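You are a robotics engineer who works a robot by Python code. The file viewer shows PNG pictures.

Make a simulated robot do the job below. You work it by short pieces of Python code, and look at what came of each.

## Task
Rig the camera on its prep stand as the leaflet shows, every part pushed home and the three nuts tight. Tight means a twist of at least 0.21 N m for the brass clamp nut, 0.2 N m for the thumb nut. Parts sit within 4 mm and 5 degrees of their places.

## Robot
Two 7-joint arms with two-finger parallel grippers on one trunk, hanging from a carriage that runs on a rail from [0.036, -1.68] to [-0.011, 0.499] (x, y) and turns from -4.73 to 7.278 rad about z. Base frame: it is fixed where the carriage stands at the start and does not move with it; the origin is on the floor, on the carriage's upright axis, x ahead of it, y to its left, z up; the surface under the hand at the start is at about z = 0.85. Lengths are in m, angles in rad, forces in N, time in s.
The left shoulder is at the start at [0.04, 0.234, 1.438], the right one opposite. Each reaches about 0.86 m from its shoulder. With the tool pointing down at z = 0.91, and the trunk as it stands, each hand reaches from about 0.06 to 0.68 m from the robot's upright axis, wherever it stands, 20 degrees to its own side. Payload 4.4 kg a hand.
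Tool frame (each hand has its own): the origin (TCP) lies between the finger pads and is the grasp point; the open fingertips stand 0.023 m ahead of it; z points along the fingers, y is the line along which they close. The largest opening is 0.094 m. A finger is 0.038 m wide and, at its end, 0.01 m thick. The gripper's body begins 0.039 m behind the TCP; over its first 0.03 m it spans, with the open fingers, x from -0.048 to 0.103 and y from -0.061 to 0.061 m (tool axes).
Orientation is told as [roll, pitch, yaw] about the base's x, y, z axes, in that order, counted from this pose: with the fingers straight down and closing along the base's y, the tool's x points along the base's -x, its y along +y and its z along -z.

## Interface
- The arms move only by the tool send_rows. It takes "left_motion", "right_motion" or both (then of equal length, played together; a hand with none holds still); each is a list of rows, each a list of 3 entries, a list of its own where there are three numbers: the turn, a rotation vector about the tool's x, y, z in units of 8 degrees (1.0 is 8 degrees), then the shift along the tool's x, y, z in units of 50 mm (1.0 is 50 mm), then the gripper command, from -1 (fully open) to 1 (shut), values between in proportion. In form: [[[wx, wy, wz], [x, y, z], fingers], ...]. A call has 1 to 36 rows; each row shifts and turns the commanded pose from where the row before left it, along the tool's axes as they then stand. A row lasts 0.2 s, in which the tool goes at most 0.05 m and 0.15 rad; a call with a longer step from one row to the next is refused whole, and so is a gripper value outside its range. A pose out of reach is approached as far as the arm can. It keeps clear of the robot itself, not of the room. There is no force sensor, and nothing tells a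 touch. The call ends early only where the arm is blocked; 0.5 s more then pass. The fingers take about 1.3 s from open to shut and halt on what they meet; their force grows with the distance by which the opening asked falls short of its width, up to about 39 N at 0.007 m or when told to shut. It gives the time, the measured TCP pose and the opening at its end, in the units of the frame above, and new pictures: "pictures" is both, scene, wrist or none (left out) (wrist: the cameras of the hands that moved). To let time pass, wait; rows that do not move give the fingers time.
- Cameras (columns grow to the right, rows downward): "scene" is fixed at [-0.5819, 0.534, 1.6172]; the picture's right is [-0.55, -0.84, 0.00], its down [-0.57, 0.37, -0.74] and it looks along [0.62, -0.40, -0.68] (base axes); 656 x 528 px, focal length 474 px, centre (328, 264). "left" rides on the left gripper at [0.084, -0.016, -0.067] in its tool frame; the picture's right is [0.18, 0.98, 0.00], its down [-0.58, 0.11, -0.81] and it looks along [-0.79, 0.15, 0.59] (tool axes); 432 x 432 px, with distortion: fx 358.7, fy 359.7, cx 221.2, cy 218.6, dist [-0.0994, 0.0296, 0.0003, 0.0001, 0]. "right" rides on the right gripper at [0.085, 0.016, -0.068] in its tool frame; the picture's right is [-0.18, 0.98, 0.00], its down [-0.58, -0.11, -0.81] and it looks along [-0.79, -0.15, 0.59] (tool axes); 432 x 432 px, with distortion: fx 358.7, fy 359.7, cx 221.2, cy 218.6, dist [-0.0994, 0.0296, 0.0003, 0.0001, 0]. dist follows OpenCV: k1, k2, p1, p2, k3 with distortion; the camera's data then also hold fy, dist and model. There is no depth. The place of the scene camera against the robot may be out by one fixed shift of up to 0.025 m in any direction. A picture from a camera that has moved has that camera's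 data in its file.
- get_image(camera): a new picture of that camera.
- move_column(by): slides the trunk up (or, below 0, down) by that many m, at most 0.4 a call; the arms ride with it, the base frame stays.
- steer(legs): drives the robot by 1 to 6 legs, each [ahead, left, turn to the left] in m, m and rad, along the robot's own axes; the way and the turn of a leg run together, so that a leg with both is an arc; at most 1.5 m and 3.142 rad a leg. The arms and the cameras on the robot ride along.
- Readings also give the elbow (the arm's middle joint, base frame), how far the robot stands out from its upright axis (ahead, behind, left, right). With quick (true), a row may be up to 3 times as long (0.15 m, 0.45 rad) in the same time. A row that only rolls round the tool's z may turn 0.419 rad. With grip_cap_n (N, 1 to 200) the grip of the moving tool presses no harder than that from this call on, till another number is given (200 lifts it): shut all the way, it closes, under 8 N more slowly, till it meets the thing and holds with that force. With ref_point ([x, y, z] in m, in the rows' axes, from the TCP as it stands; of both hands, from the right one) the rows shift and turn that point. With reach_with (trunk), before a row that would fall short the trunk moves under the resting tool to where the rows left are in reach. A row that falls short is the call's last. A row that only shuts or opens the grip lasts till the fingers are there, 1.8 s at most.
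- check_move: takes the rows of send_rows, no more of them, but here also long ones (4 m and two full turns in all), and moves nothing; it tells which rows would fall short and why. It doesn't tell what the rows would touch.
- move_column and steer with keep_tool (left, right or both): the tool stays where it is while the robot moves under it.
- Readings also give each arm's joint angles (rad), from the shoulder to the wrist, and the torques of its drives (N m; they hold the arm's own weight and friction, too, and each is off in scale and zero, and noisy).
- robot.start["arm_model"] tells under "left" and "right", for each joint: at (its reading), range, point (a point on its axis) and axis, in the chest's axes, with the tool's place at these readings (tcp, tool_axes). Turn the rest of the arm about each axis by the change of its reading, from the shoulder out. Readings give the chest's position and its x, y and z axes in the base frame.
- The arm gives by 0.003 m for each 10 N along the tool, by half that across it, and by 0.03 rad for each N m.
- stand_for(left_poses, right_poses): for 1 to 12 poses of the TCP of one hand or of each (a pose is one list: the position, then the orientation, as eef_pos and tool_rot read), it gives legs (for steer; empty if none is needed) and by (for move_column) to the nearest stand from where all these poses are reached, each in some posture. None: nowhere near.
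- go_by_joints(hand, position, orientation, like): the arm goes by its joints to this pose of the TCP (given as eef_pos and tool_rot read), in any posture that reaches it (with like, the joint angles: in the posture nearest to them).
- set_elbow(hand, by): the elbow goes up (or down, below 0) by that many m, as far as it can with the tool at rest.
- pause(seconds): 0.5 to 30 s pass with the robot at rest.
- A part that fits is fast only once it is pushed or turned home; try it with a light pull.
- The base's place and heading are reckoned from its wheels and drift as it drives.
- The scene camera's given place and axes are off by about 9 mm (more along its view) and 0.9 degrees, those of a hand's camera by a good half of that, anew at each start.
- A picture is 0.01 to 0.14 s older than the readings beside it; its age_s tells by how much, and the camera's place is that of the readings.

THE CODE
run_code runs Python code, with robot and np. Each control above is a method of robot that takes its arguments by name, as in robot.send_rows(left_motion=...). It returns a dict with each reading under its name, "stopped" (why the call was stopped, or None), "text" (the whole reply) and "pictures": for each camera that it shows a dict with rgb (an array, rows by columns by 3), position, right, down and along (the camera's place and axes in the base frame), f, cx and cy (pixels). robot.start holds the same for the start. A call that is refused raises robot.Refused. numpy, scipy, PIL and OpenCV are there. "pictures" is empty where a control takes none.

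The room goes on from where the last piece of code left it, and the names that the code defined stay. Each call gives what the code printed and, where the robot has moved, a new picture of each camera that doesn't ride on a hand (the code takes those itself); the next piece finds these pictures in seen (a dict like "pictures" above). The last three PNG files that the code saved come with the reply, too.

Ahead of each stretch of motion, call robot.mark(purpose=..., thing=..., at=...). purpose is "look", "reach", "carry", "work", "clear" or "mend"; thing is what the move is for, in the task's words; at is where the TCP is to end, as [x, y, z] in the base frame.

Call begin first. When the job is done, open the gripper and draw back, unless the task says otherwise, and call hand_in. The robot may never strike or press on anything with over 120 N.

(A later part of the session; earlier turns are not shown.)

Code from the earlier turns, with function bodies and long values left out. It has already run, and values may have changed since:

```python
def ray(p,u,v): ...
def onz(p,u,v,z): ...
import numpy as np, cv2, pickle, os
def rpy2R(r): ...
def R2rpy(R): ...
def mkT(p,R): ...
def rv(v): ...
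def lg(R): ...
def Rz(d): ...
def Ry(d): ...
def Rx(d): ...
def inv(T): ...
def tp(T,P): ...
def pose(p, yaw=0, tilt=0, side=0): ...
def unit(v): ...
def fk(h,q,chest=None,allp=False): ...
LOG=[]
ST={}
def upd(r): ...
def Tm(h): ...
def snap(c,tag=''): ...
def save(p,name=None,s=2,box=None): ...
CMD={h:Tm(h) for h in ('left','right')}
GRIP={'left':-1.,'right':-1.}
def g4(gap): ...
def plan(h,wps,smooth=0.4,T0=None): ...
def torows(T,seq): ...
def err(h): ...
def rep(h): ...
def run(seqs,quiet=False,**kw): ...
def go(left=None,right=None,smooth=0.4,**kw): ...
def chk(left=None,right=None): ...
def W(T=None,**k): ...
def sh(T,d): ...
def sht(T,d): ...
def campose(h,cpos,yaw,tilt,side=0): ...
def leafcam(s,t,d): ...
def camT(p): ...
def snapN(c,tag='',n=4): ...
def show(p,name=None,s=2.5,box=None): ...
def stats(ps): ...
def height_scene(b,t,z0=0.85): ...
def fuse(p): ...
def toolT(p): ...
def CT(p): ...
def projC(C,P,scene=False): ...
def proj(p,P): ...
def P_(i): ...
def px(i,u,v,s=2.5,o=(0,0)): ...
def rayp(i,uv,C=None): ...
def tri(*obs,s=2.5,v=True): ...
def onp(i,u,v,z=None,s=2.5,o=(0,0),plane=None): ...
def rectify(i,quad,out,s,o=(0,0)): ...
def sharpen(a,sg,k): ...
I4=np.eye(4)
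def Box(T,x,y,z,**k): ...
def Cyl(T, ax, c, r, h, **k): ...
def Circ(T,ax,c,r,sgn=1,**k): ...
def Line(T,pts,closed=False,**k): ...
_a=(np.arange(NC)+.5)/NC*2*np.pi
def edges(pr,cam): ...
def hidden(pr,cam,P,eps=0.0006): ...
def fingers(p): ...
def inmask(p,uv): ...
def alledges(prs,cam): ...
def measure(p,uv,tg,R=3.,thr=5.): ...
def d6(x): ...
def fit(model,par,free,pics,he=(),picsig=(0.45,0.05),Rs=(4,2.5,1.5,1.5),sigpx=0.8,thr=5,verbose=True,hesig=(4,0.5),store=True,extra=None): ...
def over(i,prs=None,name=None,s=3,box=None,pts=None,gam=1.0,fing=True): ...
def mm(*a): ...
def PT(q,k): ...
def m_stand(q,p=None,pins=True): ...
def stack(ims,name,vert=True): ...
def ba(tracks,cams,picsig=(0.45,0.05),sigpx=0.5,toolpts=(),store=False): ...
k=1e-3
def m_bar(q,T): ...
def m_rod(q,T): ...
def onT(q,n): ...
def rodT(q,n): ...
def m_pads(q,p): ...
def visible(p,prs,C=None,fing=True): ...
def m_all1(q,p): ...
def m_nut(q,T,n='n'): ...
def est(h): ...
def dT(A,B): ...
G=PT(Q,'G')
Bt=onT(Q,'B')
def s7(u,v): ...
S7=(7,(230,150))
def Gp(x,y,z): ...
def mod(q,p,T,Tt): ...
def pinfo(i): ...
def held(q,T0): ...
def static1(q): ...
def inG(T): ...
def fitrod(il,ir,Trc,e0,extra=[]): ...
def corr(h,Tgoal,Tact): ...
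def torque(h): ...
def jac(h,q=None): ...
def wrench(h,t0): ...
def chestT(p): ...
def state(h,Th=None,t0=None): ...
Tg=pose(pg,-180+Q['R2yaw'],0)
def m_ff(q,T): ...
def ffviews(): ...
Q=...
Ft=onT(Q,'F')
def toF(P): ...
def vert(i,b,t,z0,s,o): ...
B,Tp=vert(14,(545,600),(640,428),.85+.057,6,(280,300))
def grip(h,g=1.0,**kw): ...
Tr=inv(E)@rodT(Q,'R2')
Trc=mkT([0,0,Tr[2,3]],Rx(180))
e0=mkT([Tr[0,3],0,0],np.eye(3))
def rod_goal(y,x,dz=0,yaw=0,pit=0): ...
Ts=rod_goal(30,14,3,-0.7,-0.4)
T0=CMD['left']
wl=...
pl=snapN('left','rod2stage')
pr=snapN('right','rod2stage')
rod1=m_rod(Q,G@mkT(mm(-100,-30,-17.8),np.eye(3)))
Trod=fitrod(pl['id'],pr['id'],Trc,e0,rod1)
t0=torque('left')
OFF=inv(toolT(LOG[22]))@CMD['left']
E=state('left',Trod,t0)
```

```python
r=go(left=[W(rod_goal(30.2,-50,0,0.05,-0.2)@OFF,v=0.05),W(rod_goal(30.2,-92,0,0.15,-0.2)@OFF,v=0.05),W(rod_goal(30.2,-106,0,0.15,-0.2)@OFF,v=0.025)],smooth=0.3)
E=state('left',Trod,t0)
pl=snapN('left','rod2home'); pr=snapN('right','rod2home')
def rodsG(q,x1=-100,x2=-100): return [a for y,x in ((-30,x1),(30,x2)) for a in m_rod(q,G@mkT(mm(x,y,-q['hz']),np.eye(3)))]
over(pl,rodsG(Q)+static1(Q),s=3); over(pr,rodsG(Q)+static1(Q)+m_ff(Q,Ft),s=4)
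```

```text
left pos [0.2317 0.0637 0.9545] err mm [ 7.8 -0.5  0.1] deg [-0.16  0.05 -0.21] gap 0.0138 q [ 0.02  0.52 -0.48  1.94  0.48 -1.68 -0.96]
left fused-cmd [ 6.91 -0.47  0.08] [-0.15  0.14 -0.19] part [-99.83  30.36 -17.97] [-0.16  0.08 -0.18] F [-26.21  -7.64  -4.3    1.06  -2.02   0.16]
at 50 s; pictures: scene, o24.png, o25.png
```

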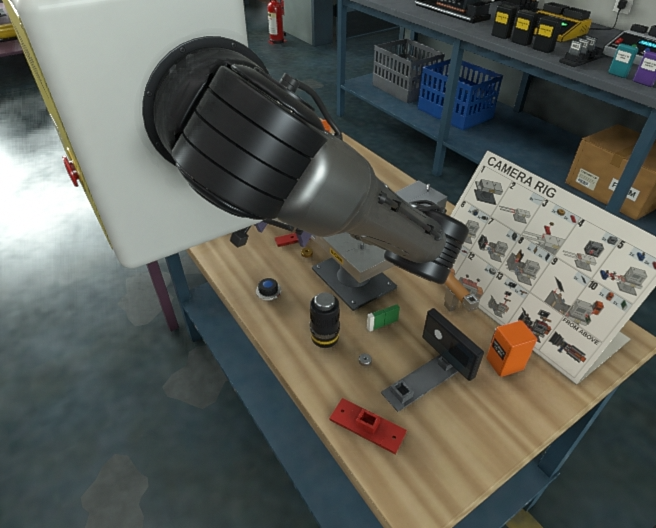

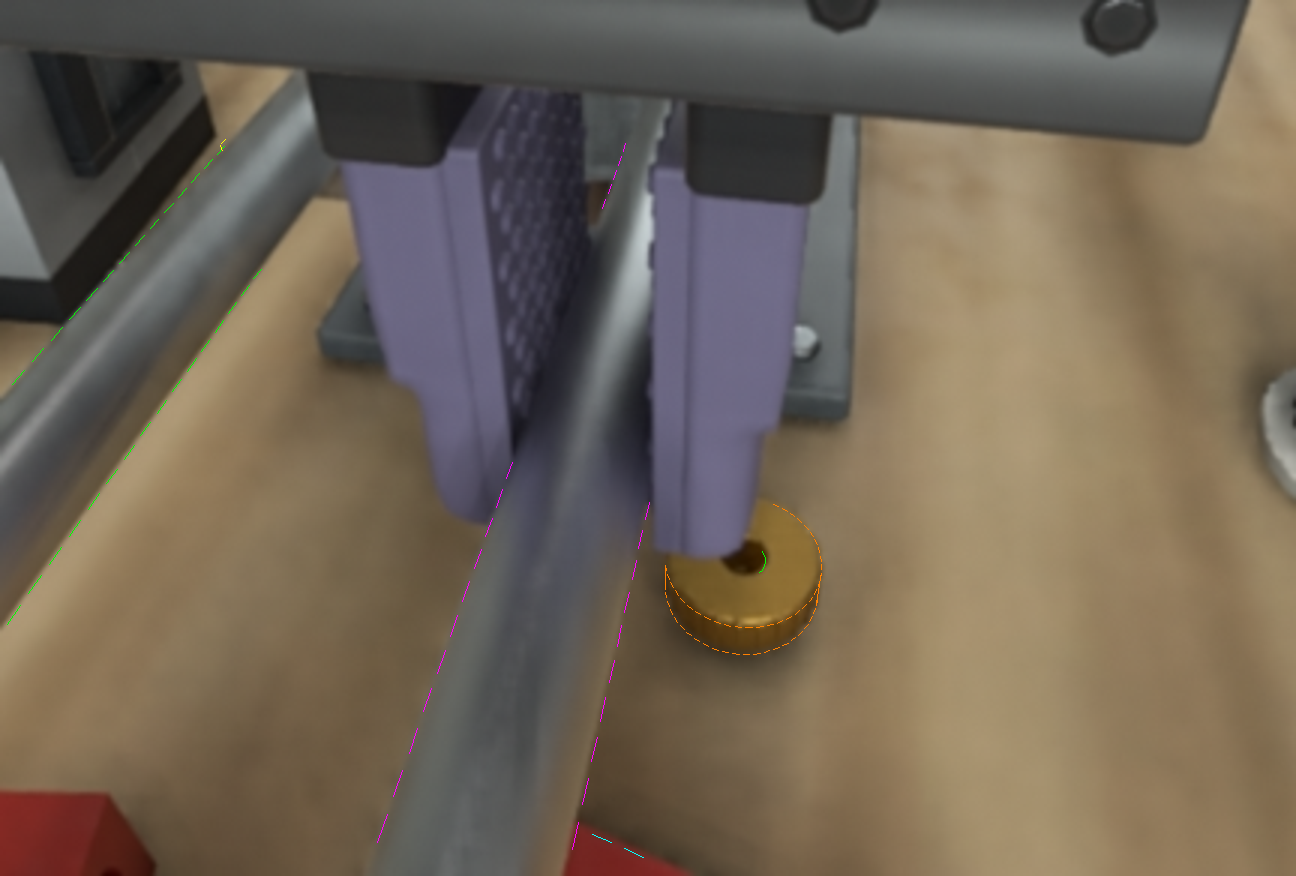

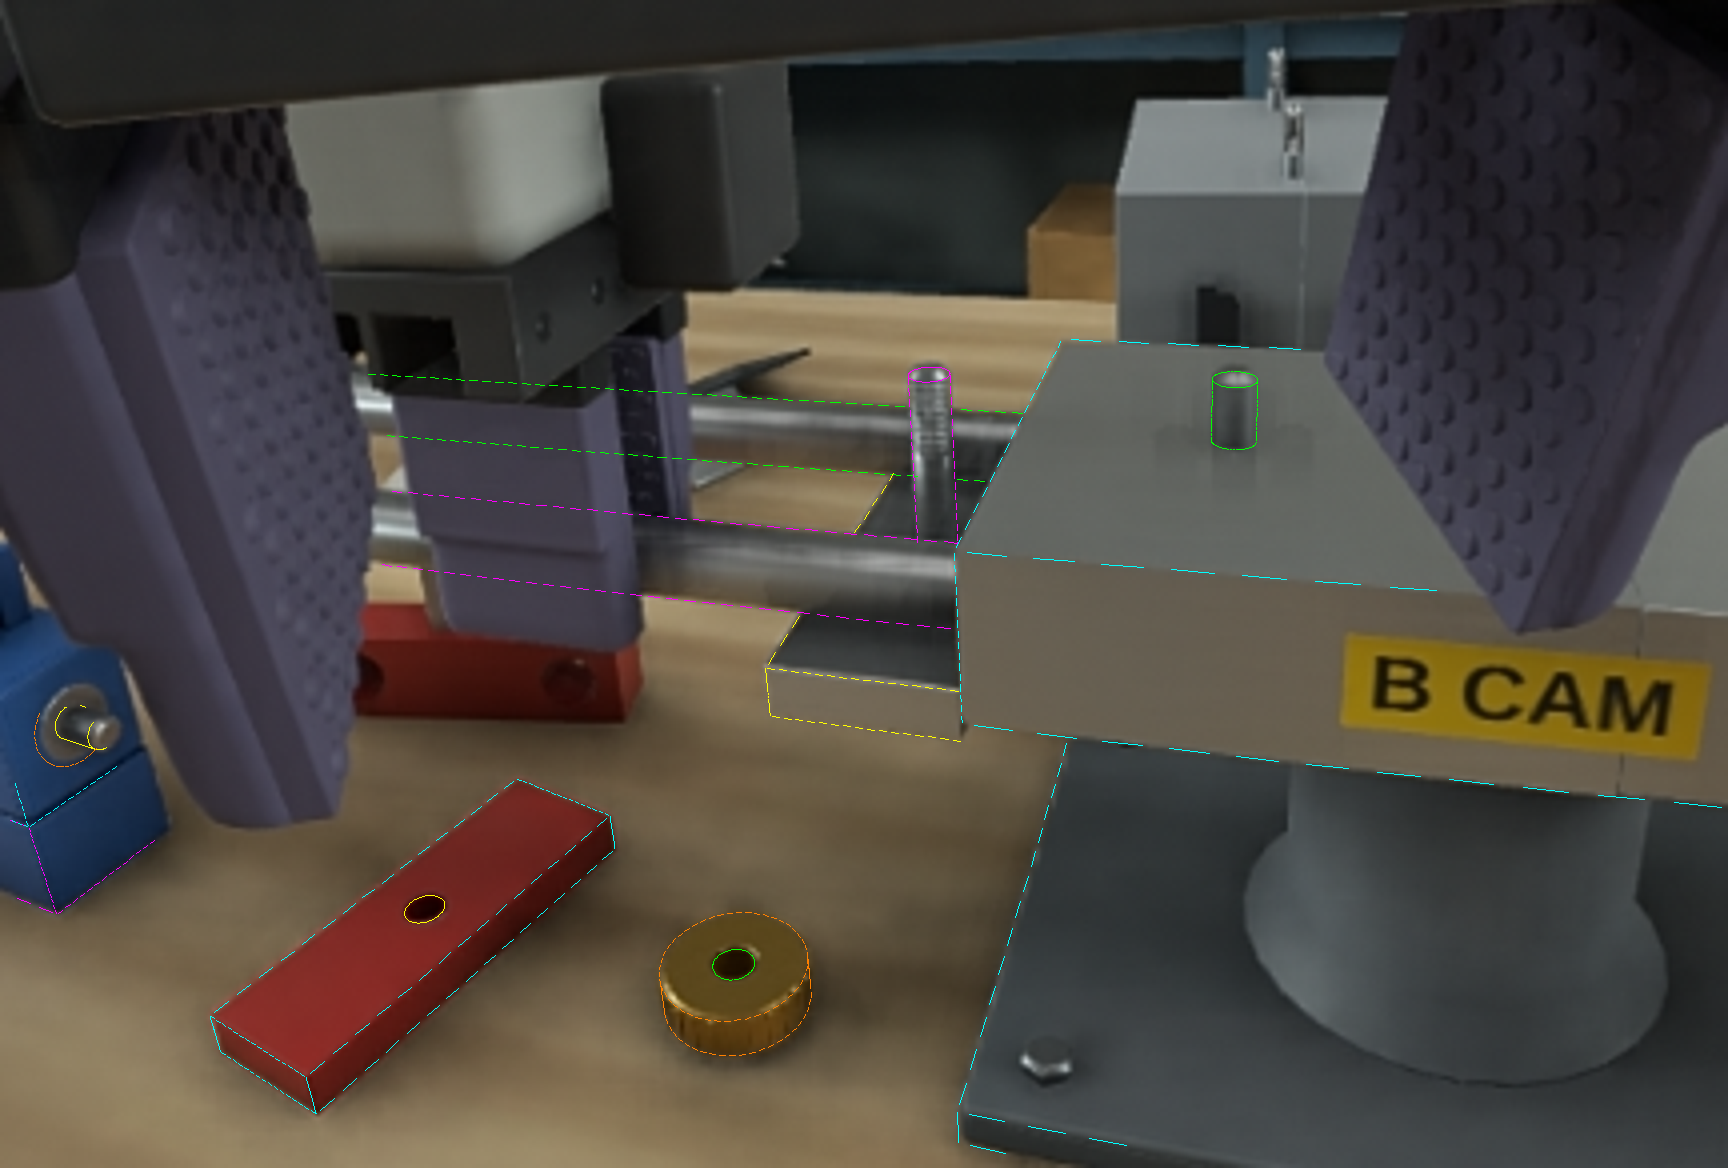

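```python
TLh=toolT(LOG[24]); o4=(4,(0,140))
def inT(T,i,u,v,ax,val,s,o):
    n=T[:3,ax]; return np.round(tp(inv(T),onp(i,u,v,None,s,o,plane=(T[:3,3]+n*val*1e-3,n)))*1e3,1)
print('box',[inT(TLh,25,u,v,0,-48,*o4) for u,v in((735,290),(797,250),(718,85))])
print('box side',[inT(TLh,25,u,v,1,y,*o4) for y in (-20,) for u,v in((618,285),(605,85))])
print('rail',[inT(TLh,25,u,v,1,-61,*o4) for u,v in((512,272),(525,400),(330,268))],[inT(TLh,25,u,v,2,-39,*o4) for u,v in((525,400),(690,305))])
print('finger',[inT(TLh,25,u,v,0,-19,*o4) for u,v in((612,650),(640,640),(598,552),(583,408),(612,405))])
print('white',[inT(TLh,25,u,v,1,-55,*o4) for u,v in((490,262),(465,100),(330,260))])
over(25,None,s=8,box=(60,140,240,320),name='a.png',gam=.7)
over(22,None,s=6,box=(30,220,160,400),name='b.png',gam=.7)
```

```text
box [array([-48. , -17.3, -48. ]), array([-48. ,  11.2, -46.2]), array([-48. , -16. , -80.4])]
box side [array([-28.8, -20. , -49.1]), array([-30.8, -20. , -81.5])]
rail [array([-35.9, -61. , -64.2]), array([-35. , -61. , -46.1]), array([ -6.6, -61. , -64.1])] [array([-24.4, -44.9, -39. ]), array([-31.2,   0.5, -39. ])]
finger [array([-19. , -21.6,  18.6]), array([-19. , -11.3,  22.7]), array([-19. , -21.5,  -0.9]), array([-19. , -19.7, -27.1]), array([-19. ,  -9.8, -23.6])]
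white [array([-28.8, -55. , -63.6]), array([-28.6, -55. , -86. ]), array([ -1.8, -55. , -63.3])]
at 50 s; pictures: a.png, b.png
```

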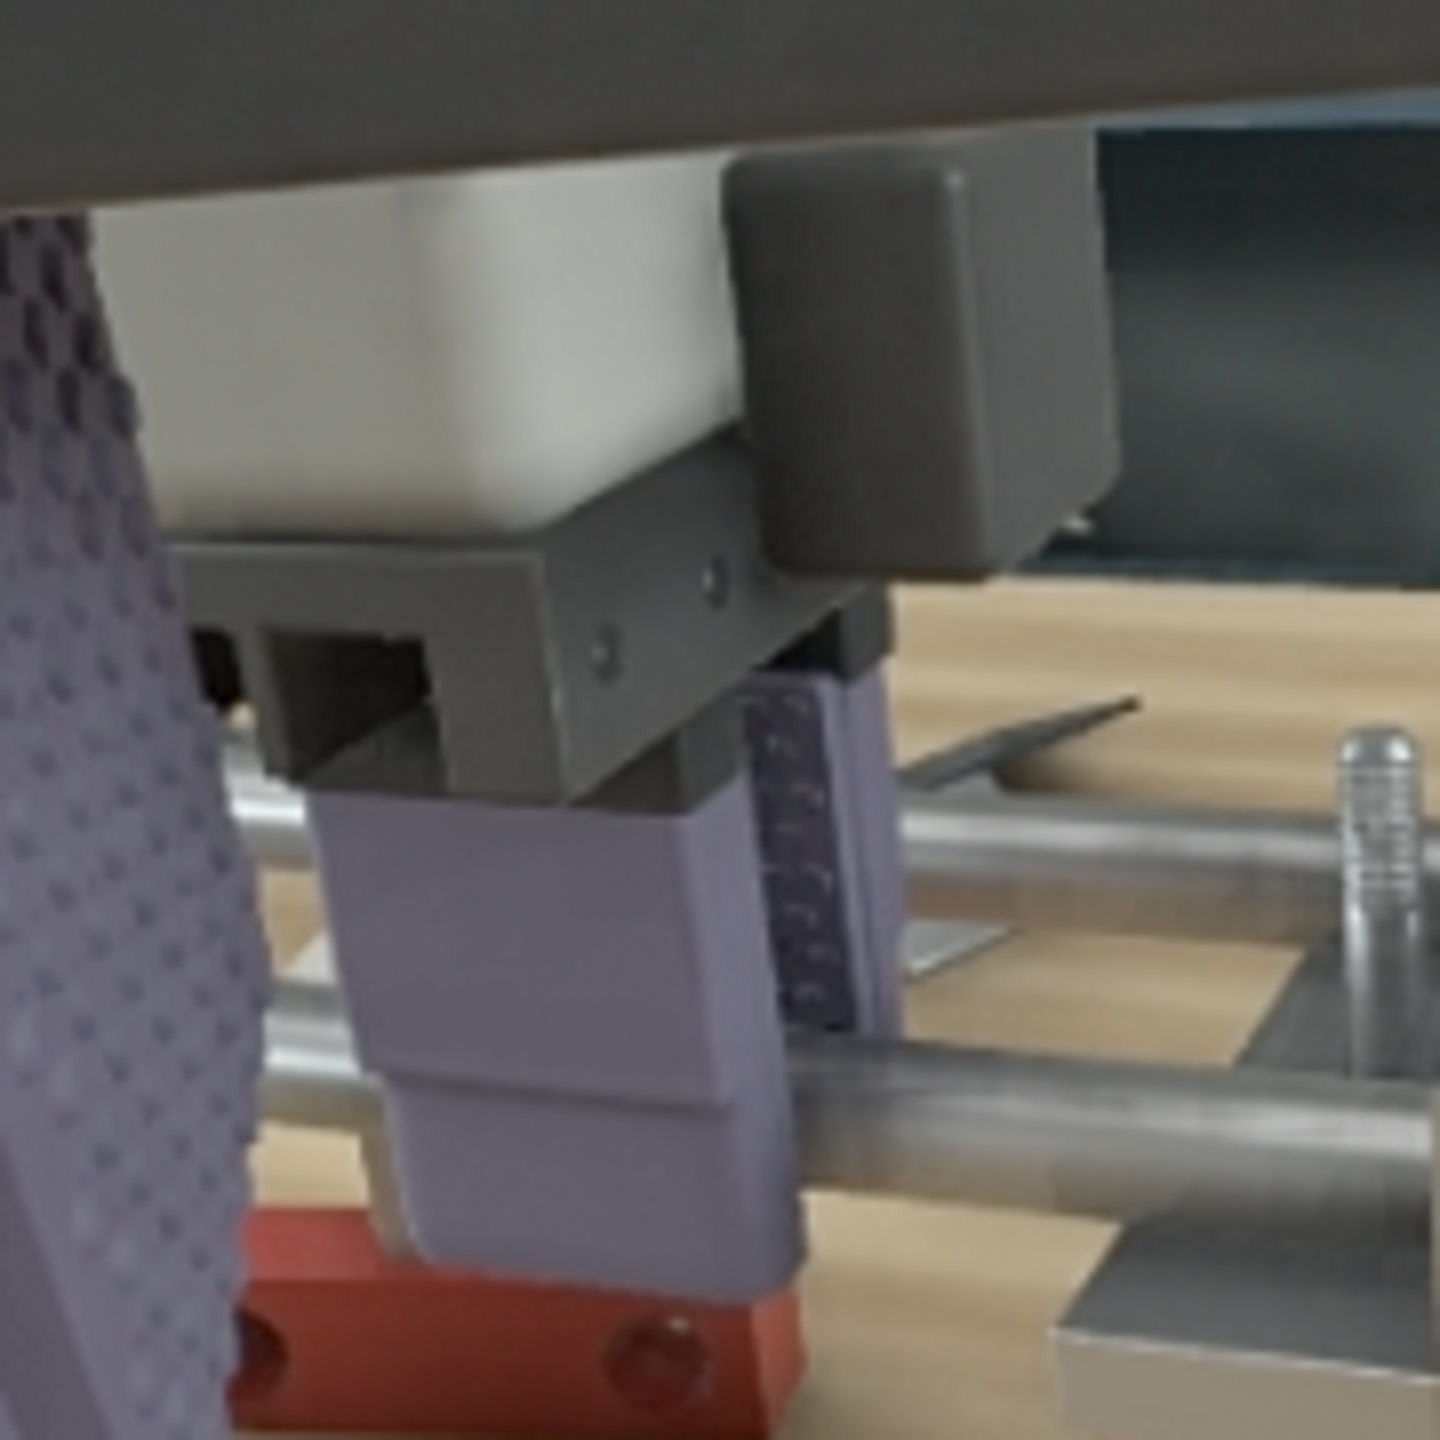

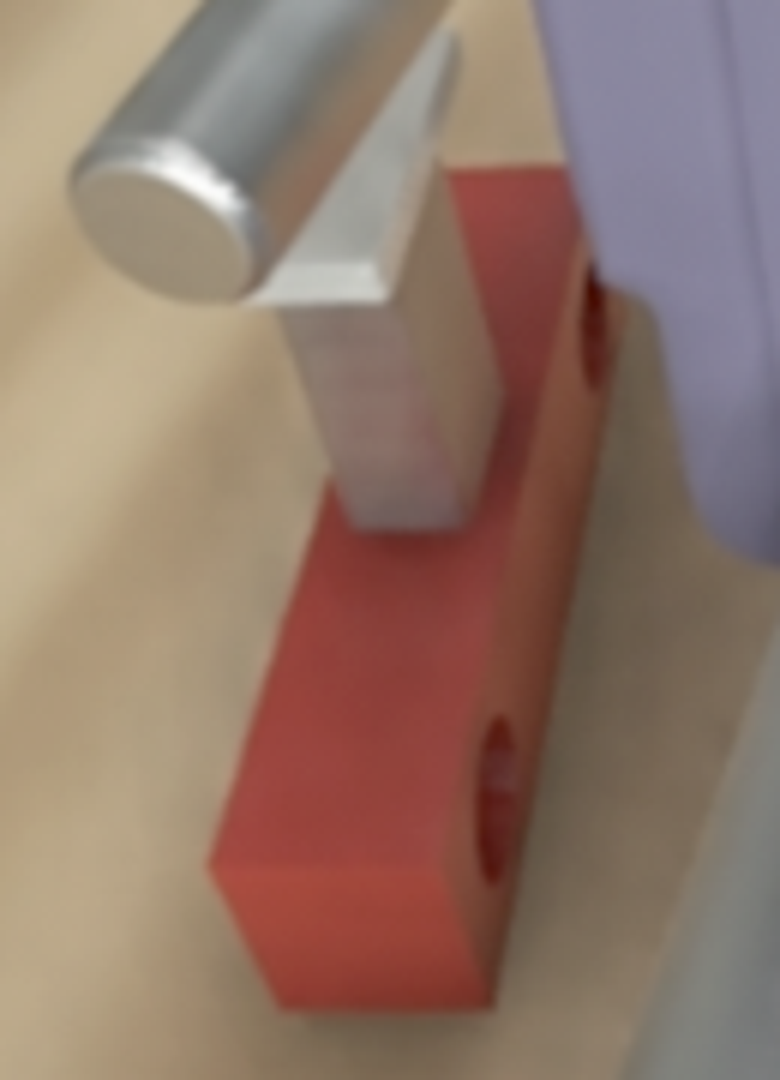

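```python
lib=r'''
def boxpts(lo,hi,st=4.):
    ax=[np.linspace(a,b,max(2,int(np.ceil((b-a)/st))+1)) for a,b in zip(lo,hi)]
    P=np.stack(np.meshgrid(*ax,indexing='ij'),-1).reshape(-1,3)
    return P[((np.abs(P-lo)<1e-9)|(np.abs(P-hi)<1e-9)).any(1)]*1e-3
def gboxes(h,gap):
    g=gap*500; cy=-16 if h=='left' else 16; B={}
    for s,n in((1,'+'),(-1,'-')):
        y=sorted((s*g,s*(g+10))); B['tip'+n]=((-19,y[0],0),(19,y[1],23))
        y=sorted((s*g,s*(g+15))); B['fin'+n]=((-19.5,y[0],-39),(19.5,y[1],0))
    B['rail']=((-27,-52,-60),(27,52,-39)); B['body']=((-32,-58,-130),(32,58,-58)); B['xbox']=((-48,-18,-85),(-27,18,-45)); B['xbox2']=((27,-18,-100),(48,18,-70))
    B['cam']=((60,cy-28,-108),(112,cy+28,-48)); B['brk']=((30,cy-25,-130),(100,cy+25,-80)); B['wrist']=((-48,-48,-215),(48,48,-130))
    return B
_GP={}
def gpts(h,gap):
    key=(h,round(gap,3))
    if key not in _GP: _GP[key]={n:boxpts(np.array(a,float),np.array(b,float),3 if n[:3] in('tip','fin') else 5) for n,(a,b) in gboxes(h,gap).items()}
    return _GP[key]
def sdf(pr,P):
    T=pr['T']; X=(P-T[:3,3])@T[:3,:3]
    if pr['t']=='box': d=np.maximum(pr['lo']-X,X-pr['hi'])
    elif pr['t']=='cyl': d=np.c_[np.hypot(X[:,0],X[:,1])-pr['r'],np.maximum(pr['h'][0]-X[:,2],X[:,2]-pr['h'][1])]
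    else: return np.full(len(P),9.)
    return np.linalg.norm(np.maximum(d,0),axis=1)+np.minimum(d.max(1),0)
def prpts(prs):
    out=[]
    for pr in prs:
        if pr['t']=='box': out.append(tp(pr['T'],boxpts(pr['lo']*1e3,pr['hi']*1e3,4)))
        elif pr['t']=='cyl':
            zz=np.linspace(*pr['h'],max(2,int((pr['h'][1]-pr['h'][0])/.004)+1)); out.append(tp(pr['T'],np.array([[pr['r']*np.cos(a),pr['r']*np.sin(a),z] for a in _a[::2] for z in zz])))
    return np.vstack(out)
WORLD={}
def clear(h,Ts,gap,skip=(),load=None,lim=0.02,world=None,v=True):
    """least distance (mm) of each part of the gripper to each thing, over the poses Ts"""
    if isinstance(Ts,np.ndarray): Ts=[Ts]
    Ts=[t[0] if isinstance(t,tuple) else t for t in Ts]
    parts=dict(gpts(h,gap)); 
    if load is not None: parts['LOAD']=prpts(load)
    out={}
    for T in Ts:
        for n,P in parts.items():
            Pw=tp(T,P); c=Pw.mean(0,keepdims=True); rad=np.linalg.norm(Pw-c,axis=1).max()
            for w,prs in (world or WORLD).items():
                if w in skip: continue
                for pr in prs:
                    if sdf(pr,c)[0]-rad>lim: continue
                    d=sdf(pr,Pw).min()
                    if d<lim: out[(n,w)]=min(out.get((n,w),9),d)
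    res=sorted((round(float(d*1e3),1),n,w) for (n,w),d in out.items())
    if v: print('  clear:',', '.join(f'{n}/{w} {d}' for d,n,w in res[:9]))
    return res
def m_grip(h,T,gap): return [Box(T,*[(a[i]*1e-3,b[i]*1e-3) for i in range(3)],occ=True) for a,b in gboxes(h,gap).values()]
def dense(h,wps,smooth=0.4):
    s=[CMD[h]]+[t for t,g in plan(h,wps,smooth)]; o=[]
    for A,B in zip(s,s[1:]):
        n=max(1,int(np.linalg.norm(B[:3,3]-A[:3,3])/0.012+np.linalg.norm(lg(A[:3,:3].T@B[:3,:3]))/0.1))
        for i in range(1,n+1): o.append(mkT(A[:3,3]+(B[:3,3]-A[:3,3])*i/n,A[:3,:3]@rv(lg(A[:3,:3].T@B[:3,:3])*i/n)))
    return o
'''
open('lib4.py','w').write(lib); exec(lib)
o6=(6,(30,220))
print('support',onp(22,280,1010,.85,*o6),onp(22,492,1010,.85,*o6),onp(12,386,797,.85),onp(12,394,770,.85)); print(vert(22,(492,1010),(440,868),.85,*o6), vert(12,(386,797),(378,749),.85,2.5,(0,0)))
print('body',onp(24,57,322,.85,3,(0,140)),onp(24,216,135,.85,3,(0,140)),onp(22,264,113,.85,3,(0,140)),onp(0,1208,752,.85,*S7),onp(0,1022,605,.85,*S7))
print(vert(0,(1208,752),(1240,472),.85,*S7),vert(0,(1022,605),(1046,354),.85,*S7))
```

```text
support [ 0.3588 -0.0077  0.85  ] [0.3545 0.0116 0.85  ] [ 0.268 -0.009  0.85 ] [ 0.2745 -0.0292  0.85  ]
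(array([0.3545, 0.0116, 0.85  ]), array([0.3543, 0.0118, 0.8742])) (array([ 0.268, -0.009,  0.85 ]), array([ 0.2684, -0.0087,  0.8739]))
body [ 0.1515 -0.1073  0.85  ] [ 0.0571 -0.1129  0.85  ] [ 0.1505 -0.1052  0.85  ] [ 0.0577 -0.118   0.85  ] [ 0.1613 -0.1138  0.85  ]
(array([ 0.0577, -0.118 ,  0.85  ]), array([ 0.0597, -0.116 ,  0.974 ])) (array([ 0.1613, -0.1138,  0.85  ]), array([ 0.1611, -0.114 ,  0.964 ]))
at 50 s; pictures: none, as the robot has not moved
```

```python
Q.update(Sx=313.5,Sy=-8.5,Syaw=13.4,SL=88,SW=20,SH=24,Shz=12,Spx=16,Spy=12,SpH=60,Ssx=30,Ssy=16,SsH=64)
def m_sup(q,T):
    return [Box(T,(-q['SL']/2*k,q['SL']/2*k),(-q['SW']/2*k,q['SW']/2*k),(0,q['SH']*k)),Box(T,(-q['Spx']/2*k,q['Spx']/2*k),(-q['Spy']/2*k,q['Spy']/2*k),(q['SH']*k,q['SpH']*k)),Box(T,(-q['Ssx']/2*k,q['Ssx']/2*k),(-q['Ssy']/2*k,q['Ssy']/2*k),(q['SpH']*k,q['SsH']*k))]+[Circ(T,'y',mm(x,s*q['SW']/2,q['Shz']),0.0075,s) for x in(-30,30) for s in(-1,1)]
def occ(prs): return [dict(p,occ=True) for p in prs]
rod1o=occ(m_rod(Q,G@mkT(mm(-100,-30,-17.8),np.eye(3))))
Q=fit(lambda q,p:m_sup(q,onT(q,'S'))+(rod1o if p['id']==22 else []),Q,{n:3 for n in Q if n[0]=='S'},[12,22,7,3],picsig=None,Rs=(5,3,2))
M=m_sup(Q,onT(Q,'S'))
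stack([over(12,M,name=False,s=7,box=(80,240,170,330)),over(22,M+rod1o,name=False,s=4.5,box=(50,220,150,400)),over(3,M,name=False,s=6,box=(250,380,360,432))],'a.png',vert=False)
# body: frame at the bottom centre, x towards the lens mount
Q.update(Cx=107,Cy=-181,Cyaw=-87,CL=140,CW=94,CH=120,Cb=10,Cs=45,Csh=20)
def m_body(q,T,studs=True):
    o=[Box(T,(-q['CL']/2*k,q['CL']/2*k),(-q['CW']/2*k,q['CW']/2*k),(0,q['Cb']*k),skip=('+z',)),Box(T,(-q['CL']/2*k,q['CL']/2*k),(-q['CW']/2*k,q['CW']/2*k),(q['Cb']*k,q['CH']*k))]
    if studs: o+=[Cyl(T,'z',mm(x+q.get('Cso',0),0,0),0.003,(q['CH']*k,(q['CH']+q['Csh'])*k)) for x in(-q['Cs'],q['Cs'])]
    return o
M=m_body(Q,onT(Q,'C'))+occ(m_stand(Q))
stack([over(0,M,name=False,s=9,box=(365,170,460,270)),over(4,M,name=False,s=4,box=(0,280,180,432))],'b.png',vert=False)
stack([over(12,M,name=False,s=6,box=(260,140,360,240)),over(24,M,name=False,s=6,box=(0,150,100,260)),over(7,M,name=False,s=6,box=(80,150,150,210))],'c.png',vert=False)
```

```text
Sx=313.60(0.10) Sy=-7.62(0.10) Syaw=12.61(0.16) SL=88.00(0.30) SW=19.99(0.17) SH=24.43(0.21) Shz=12.22(0.34) Spx=17.09(0.41) Spy=11.56(0.32) SpH=63.41(0.29) Ssx=32.41(0.51) Ssy=17.01(0.45) SsH=63.57(0.28)
 pic 12 n 345 med 0.25 dpose mm [0. 0. 0.] deg [0. 0. 0.]
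 pic 22 n 239 med 0.18 dpose mm [0. 0. 0.] deg [0. 0. 0.]
 pic 7 n 79 med 0.25 dpose mm [0. 0. 0.] deg [0. 0. 0.]
 pic 3 n 132 med 0.37 dpose mm [0. 0. 0.] deg [0. 0. 0.]
at 50 s; pictures: a.png, b.png, c.png
```

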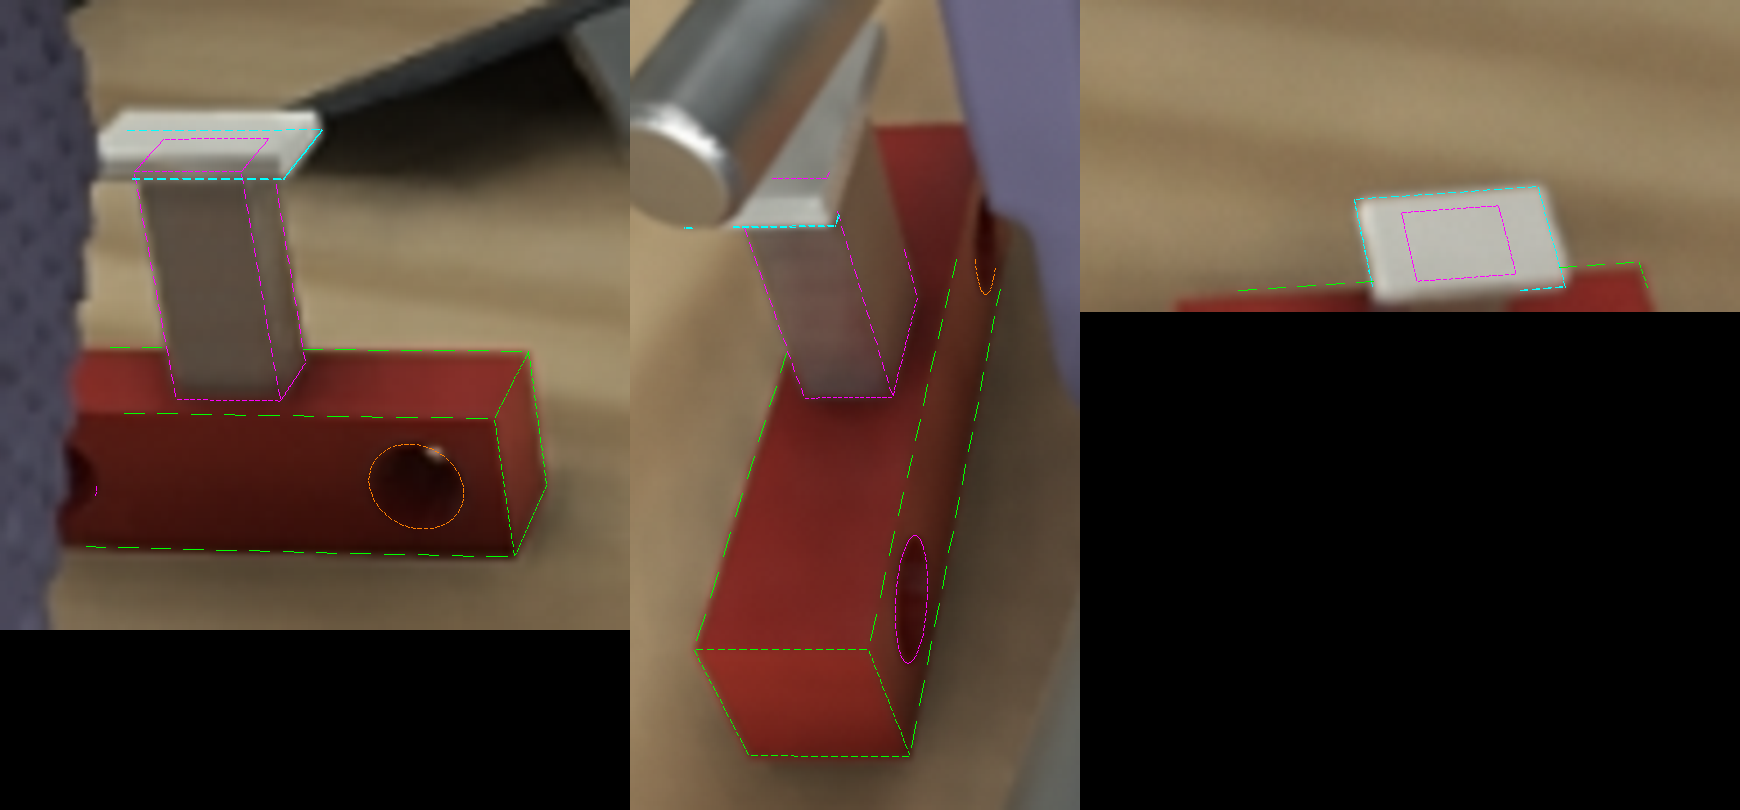

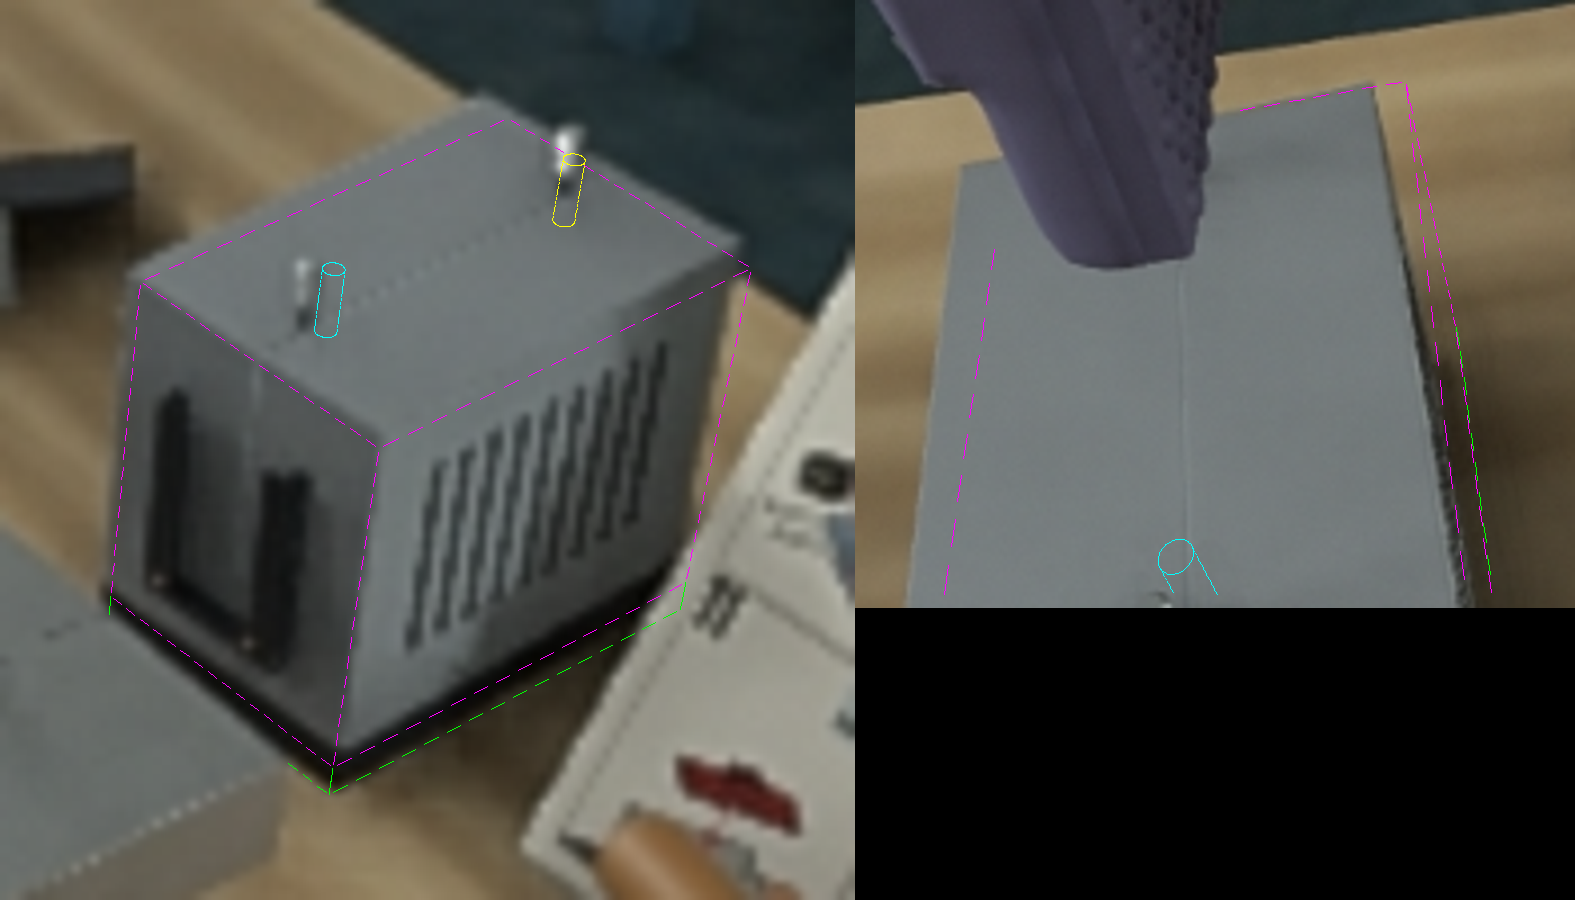

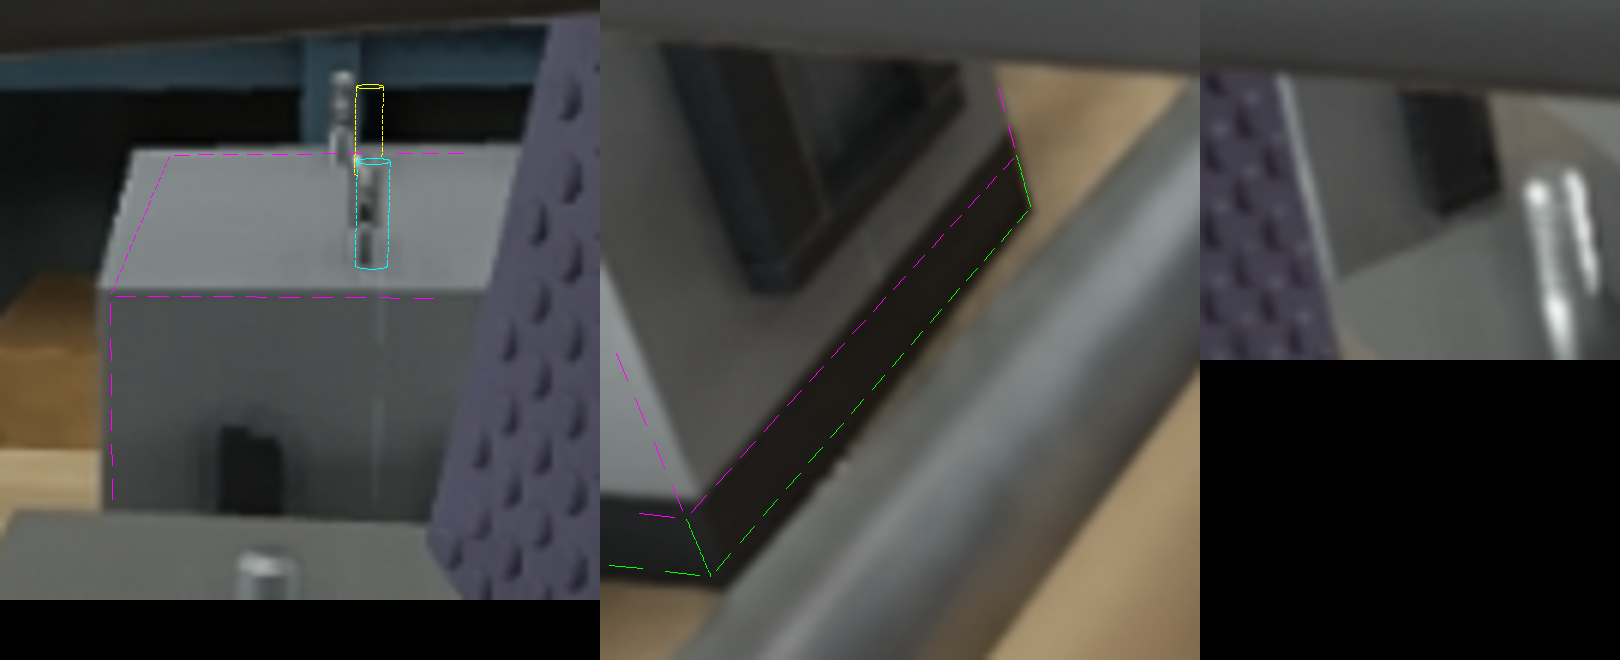

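```python
Q.update(SpH=63.5,SsH=67.5,Ssx=32,Ssy=16,Spx=17,Spy=12,SH=24.3)
Q.update(Cx=109.5,Cy=-178,Cyaw=-84.5,CL=140,CW=94,CH=122,Cb=12,Cs=50,Csh=22,Cso=0)
mb=lambda q,p:m_body(q,onT(q,'C'))+occ(m_stand(q))+(occ(rodsG(q)) if p['id']>20 else [])
Q=fit(mb,Q,{n:4 for n in Q if n[0]=='C'},[0,4,12,22,24,7,3],picsig=None,Rs=(6,4,2.5,1.5))
M=mb(Q,dict(id=0))
stack([over(0,M,name=False,s=9,box=(365,170,460,270)),over(4,M,name=False,s=4,box=(0,280,180,432))],'b.png',vert=False)
stack([over(12,M,name=False,s=6,box=(260,140,360,240)),over(24,M,name=False,s=6,box=(0,150,100,260)),over(3,M,name=False,s=4,box=(370,230,432,400))],'c.png',vert=False)
```

```text
Cx=111.85(0.12) Cy=-177.91(0.28) Cyaw=-83.76(0.13) CL=140.24(0.55) CW=95.80(0.27) CH=122.68(0.23) Cb=15.35(0.24) Cs=52.12(1.13) Csh=20.81(0.83) Cso=-0.01(1.23)
 pic 0 n 383 med 0.54 dpose mm [0. 0. 0.] deg [0. 0. 0.]
 pic 4 n 85 med 0.46 dpose mm [0. 0. 0.] deg [0. 0. 0.]
 pic 12 n 218 med 0.45 dpose mm [0. 0. 0.] deg [0. 0. 0.]
 pic 22 n 18 med 0.14 dpose mm [0. 0. 0.] deg [0. 0. 0.]
 pic 24 n 57 med 0.18 dpose mm [0. 0. 0.] deg [0. 0. 0.]
 pic 7 n 0 med None dpose mm [0. 0. 0.] deg [0. 0. 0.]
 pic 3 n 26 med 0.16 dpose mm [0. 0. 0.] deg [0. 0. 0.]
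at 50 s; pictures: b.png, c.png
```

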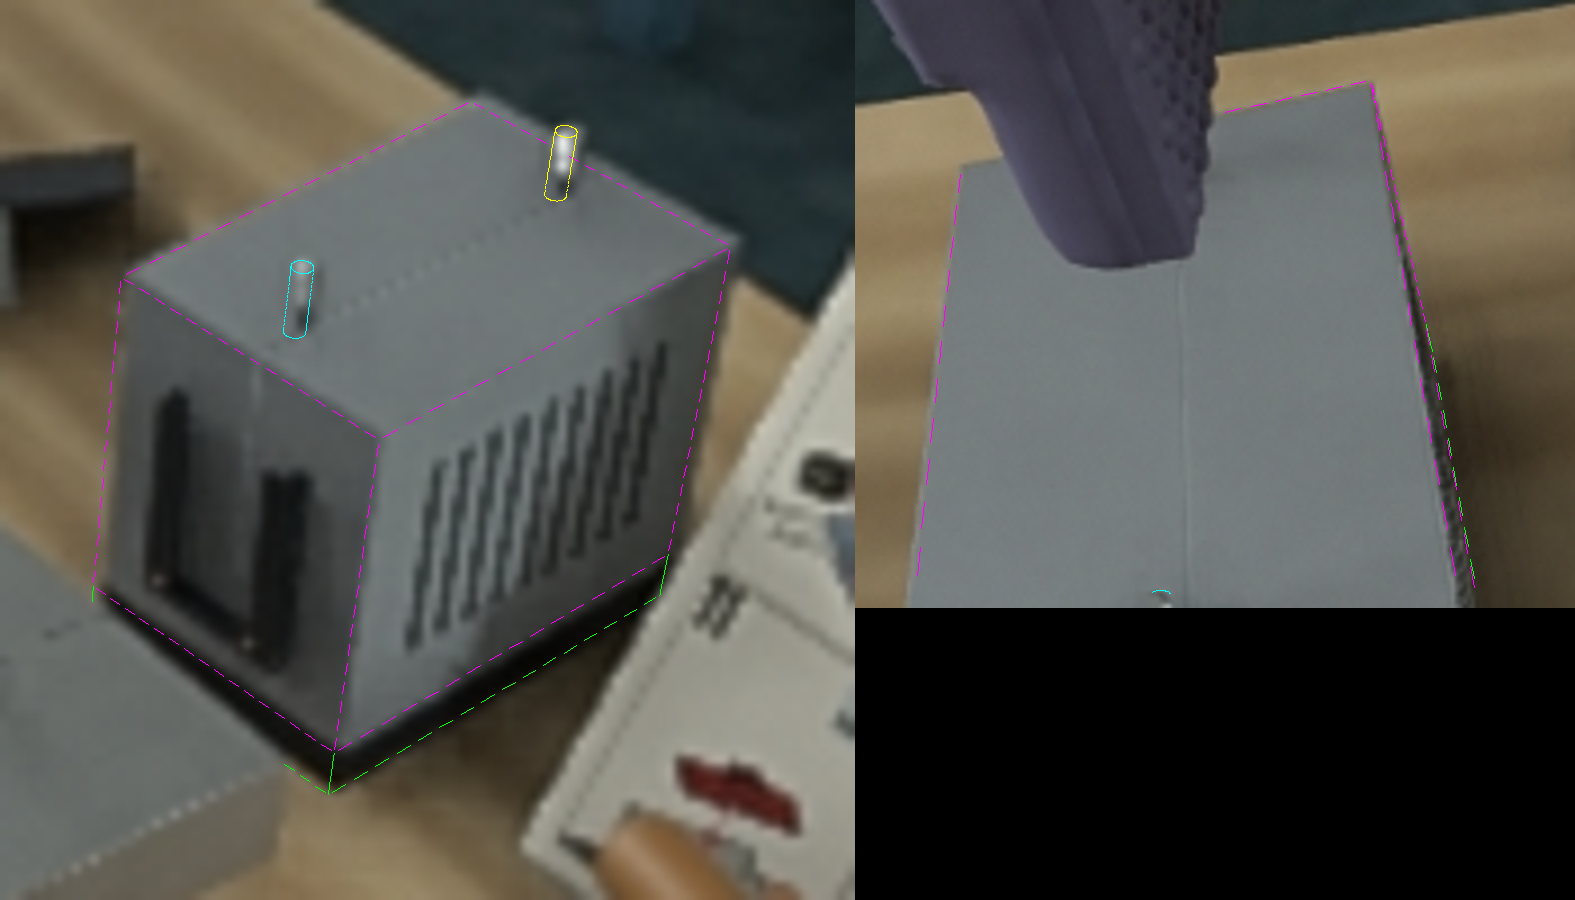

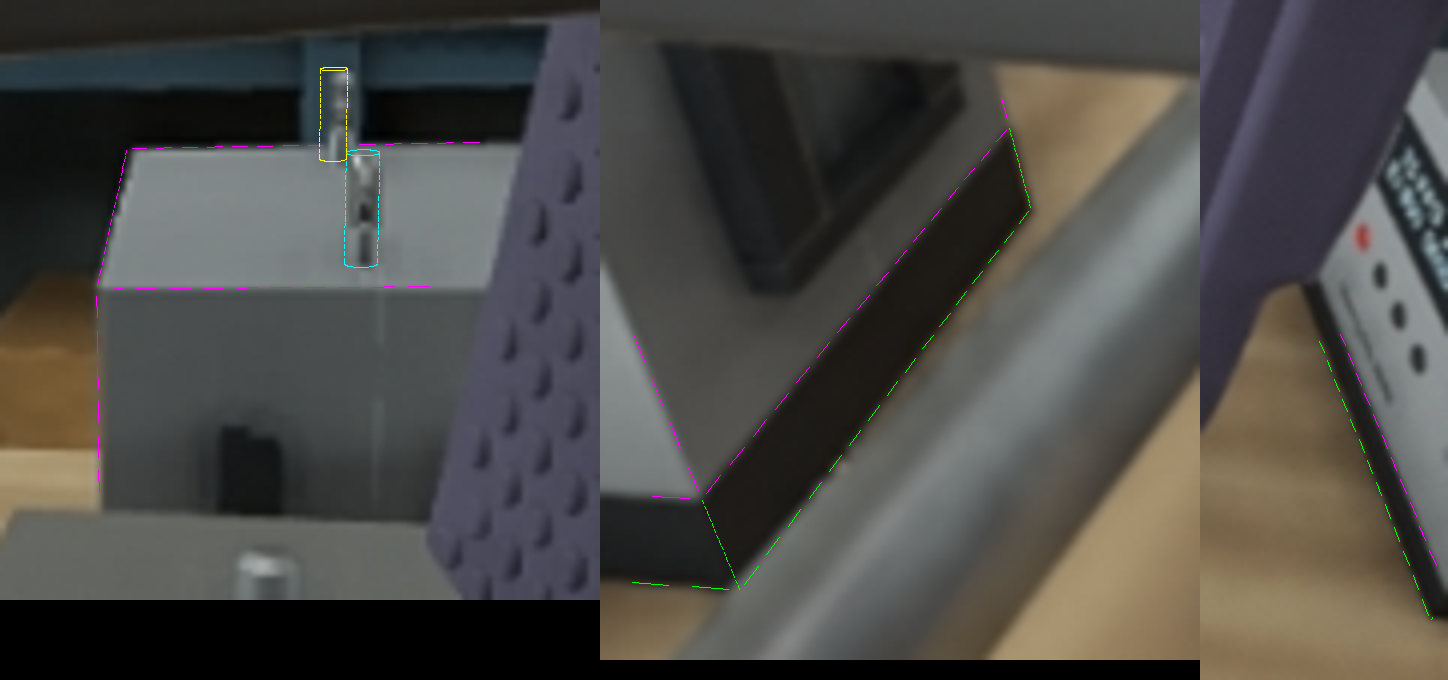

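```python
Ct=onT(Q,'C'); St=onT(Q,'S')
def ffsolid(T): return m_ff(Q,T)[:3]+[Cyl(T,'y',mm(41,-14.5,74),.019,(-.004,.004)),Box(T,(.0205,.036),(-.0265,-.0185),(.05,.0765))]
WORLD.update(table=[Box(I4,(-.43,.85),(-.35,.315),(.8,.85))],stand=m_stand(Q),rods=rodsG(Q),bar=m_bar(Q,Bt),nut=m_nut(Q,onT(Q,'N')),sup=m_sup(Q,St),ff=ffsolid(Ft),body=m_body(Q,Ct),
  knob=[Cyl(I4,'z',mm(137,220,850),.03,(0,.025))],lens=[Cyl(I4,'z',mm(-55,188,850),.032,(0,.12))],nut1=m_nut(Q,onT(Q,'M'),'m'),
  matte=[Box(I4,(.56,.73),(-.05,.13),(.85,1.04))],filters=[Box(I4,(.46,.6),(-.21,-.08),(.85,1.0))],flag=[Box(I4,(.25,.38),(-.24,-.09),(.85,.885))],
  leaflet=[Box(mkT([-.195,-.146,.85],Rz(3)@Rx(30)),(-.21,.21),(-.005,0),(0,.3))],card=[Box(I4,(-.105,-.075),(.015,.11),(.85,.9))],handle=[Box(I4,(-.22,-.05),(-.12,-.06),(.85,.95))],
  monitor=[Box(I4,(-.31,-.16),(0,.05),(.85,.98))],battery=[Box(I4,(-.34,-.25),(-.12,-.03),(.85,.95))])
def lowz(T,gap=0.04,h='left'): return min(tp(T,gpts(h,gap)[n])[:,2].min() for n in('tip+','tip-'))
def barg(along,tilt,dz=0.0012):
    T=pose(tp(Bt,mm(along,0,20)),Q['Byaw']-180,tilt); return sh(T,[0,0,Q['tz']*k+dz-lowz(T)])
for al,ti in ((34,10),(34,15),(32,15),(30,15),(30,20),(28,20)):
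    T=barg(al,ti); print(al,ti,T[:3,3]); clear('left',T,0.046,skip=('bar',))
def nutg(yaw,tilt,xo,dz=0.0012):
    T=pose(mm(Q['Nx'],Q['Ny'],870),yaw,tilt); T=sh(T,Rz(yaw)@mm(-xo,0,0)); return sh(T,[0,0,Q['tz']*k+dz-lowz(T)])
for yaw,ti,xo in ((-90,35,4),(-90,35,8),(-105,35,8),(-115,35,8),(-90,30,12),(-110,30,12),(90,-45,0),(90,-50,0),(70,-45,0),(70,-50,4)):
    T=nutg(yaw,ti,xo if ti>0 else -xo-8); print(yaw,ti,xo,T[:3,3],'nut in tool',np.round(tp(inv(T),mm(Q['Nx'],Q['Ny'],858.5))*1e3,1)); clear('left',T,0.042,skip=('nut','bar'))
```

```text
34 10 [0.2782 0.1127 0.8773]
  clear: xbox/rods 0.1, tip+/table 1.3, tip-/table 1.3, body/rods 5.8, rail/rods 12.1
34 15 [0.2782 0.1127 0.8784]
  clear: tip+/table 1.3, tip-/table 1.3, xbox/rods 4.2, body/rods 10.8, rail/rods 16.7
32 15 [0.2777 0.1107 0.8784]
  clear: tip+/table 1.3, tip-/table 1.3, xbox/rods 2.4, body/rods 8.8, rail/rods 14.8
30 15 [0.2773 0.1088 0.8784]
  clear: xbox/rods 0.7, tip+/table 1.3, tip-/table 1.3, body/rods 6.9, rail/rods 12.9
30 20 [0.2773 0.1088 0.8794]
  clear: tip+/table 1.3, tip-/table 1.3, xbox/rods 4.3, body/rods 12.4, rail/rods 17.0
28 20 [0.2768 0.1068 0.8794]
  clear: tip+/table 1.3, tip-/table 1.3, xbox/rods 2.6, body/rods 10.5, rail/rods 15.2
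-90 35 4 [0.1979 0.0831 0.8811] nut in tool [ 9.7  0.  20.8]
  clear: cam/knob -9.4, xbox/rods -1.2, rail/stand 0.4, xbox/stand 0.7, tip+/table 1.3, tip-/table 1.3, cam/table 6.1, fin-/stand 6.2, body/stand 8.0
-90 35 8 [0.1979 0.0871 0.8811] nut in tool [ 6.4  0.  23.1]
  clear: cam/knob -10.7, tip+/table 1.3, tip-/table 1.3, xbox/rods 2.7, xbox/stand 3.2, rail/stand 4.4, cam/table 6.1, fin-/stand 9.5, body/stand 12.0
-105 35 8 [0.1999 0.0868 0.8811] nut in tool [ 6.4  0.  23.1]
  clear: xbox/rods -1.6, tip+/table 1.3, tip-/table 1.3, xbox/stand 5.8, cam/table 6.1, body/rods 7.0, rail/rods 8.5, rail/stand 8.6, fin-/stand 13.6
-115 35 8 [0.2012 0.0863 0.8811] nut in tool [ 6.4  0.  23.1]
  clear: xbox/rods -3.9, body/rods -2.3, rail/rods 0.6, tip+/table 1.3, tip-/table 1.3, cam/table 6.1, xbox/stand 7.2, rail/stand 11.3, fin+/rods 15.5
-90 30 12 [0.1979 0.0911 0.8807] nut in tool [ 0.7  0.  25.3]
  clear: cam/knob -8.7, xbox/rods 0.9, tip+/table 1.3, tip-/table 1.3, xbox/stand 2.2, rail/stand 4.3, fin-/stand 10.1, body/stand 10.2, cam/table 16.3
-110 30 12 [0.202  0.0903 0.8807] nut in tool [ 0.7 -0.  25.3]
  clear: xbox/rods -4.7, body/rods 0.6, tip+/table 1.3, tip-/table 1.3, rail/rods 3.8, xbox/stand 5.0, rail/stand 9.8, fin-/stand 15.6, cam/table 16.3
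90 -45 0 [0.1979 0.0871 0.881 ] nut in tool [-10.3   0.   21.6]
  clear: tip+/table 1.3, tip-/table 1.3, cam/rods 12.6, rail/stand 12.7, fin+/stand 15.0, fin+/table 17.2, fin-/table 17.2, tip+/stand 18.6
90 -50 0 [0.1979 0.0871 0.8807] nut in tool [-11.8   0.   20.4]
  clear: tip+/table 1.3, tip-/table 1.3, fin+/table 15.7, fin-/table 15.7, fin+/stand 16.4, rail/stand 16.7, cam/rods 17.8, tip+/stand 18.6
70 -45 0 [0.2006 0.0866 0.881 ] nut in tool [-10.3  -0.   21.6]
  clear: tip+/table 1.3, tip-/table 1.3, cam/rods 6.6, body/rods 12.0, rail/rods 12.2, fin+/table 17.2, fin-/table 17.2, rail/stand 18.1, tip+/stand 19.1
70 -50 4 [0.202  0.0903 0.8807] nut in tool [-9.3  0.  23.4]
  clear: tip+/table 1.3, tip-/table 1.3, cam/rods 9.5, fin+/table 15.7, fin-/table 15.7, rail/rods 18.6
at 50 s; pictures: none, as the robot has not moved
```

```python
Tg=barg(34.5,17); Tpre=sh(sht(Tg,[0,0,-.045]),[0.002,0.008,0]); T0=CMD['left']
wl=[W(T0,g=g4(0.046),t=0.8),W(sh(T0,[0.004,0,.055]),v=0.12),W(pose([0.29,0.15,1.02],-135,8)),W(sht(Tpre,[0,0,-.03])),W(Tpre,v=0.1)]
TRo2=pose([-0.005,0.075,1.055],-5,17)
wr=[W(pose([0.05,0.14,1.06],-35,18)),W(TRo2)]
clear('left',dense('left',wl)[6:],0.046); clear('right',dense('right',wr),0.094); chk(wl,wr)
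```

```text
clear: 
  clear: 
left 20 rows: every row is in reach
right 10 rows: every row is in reach
at 50 s; pictures: scene
```

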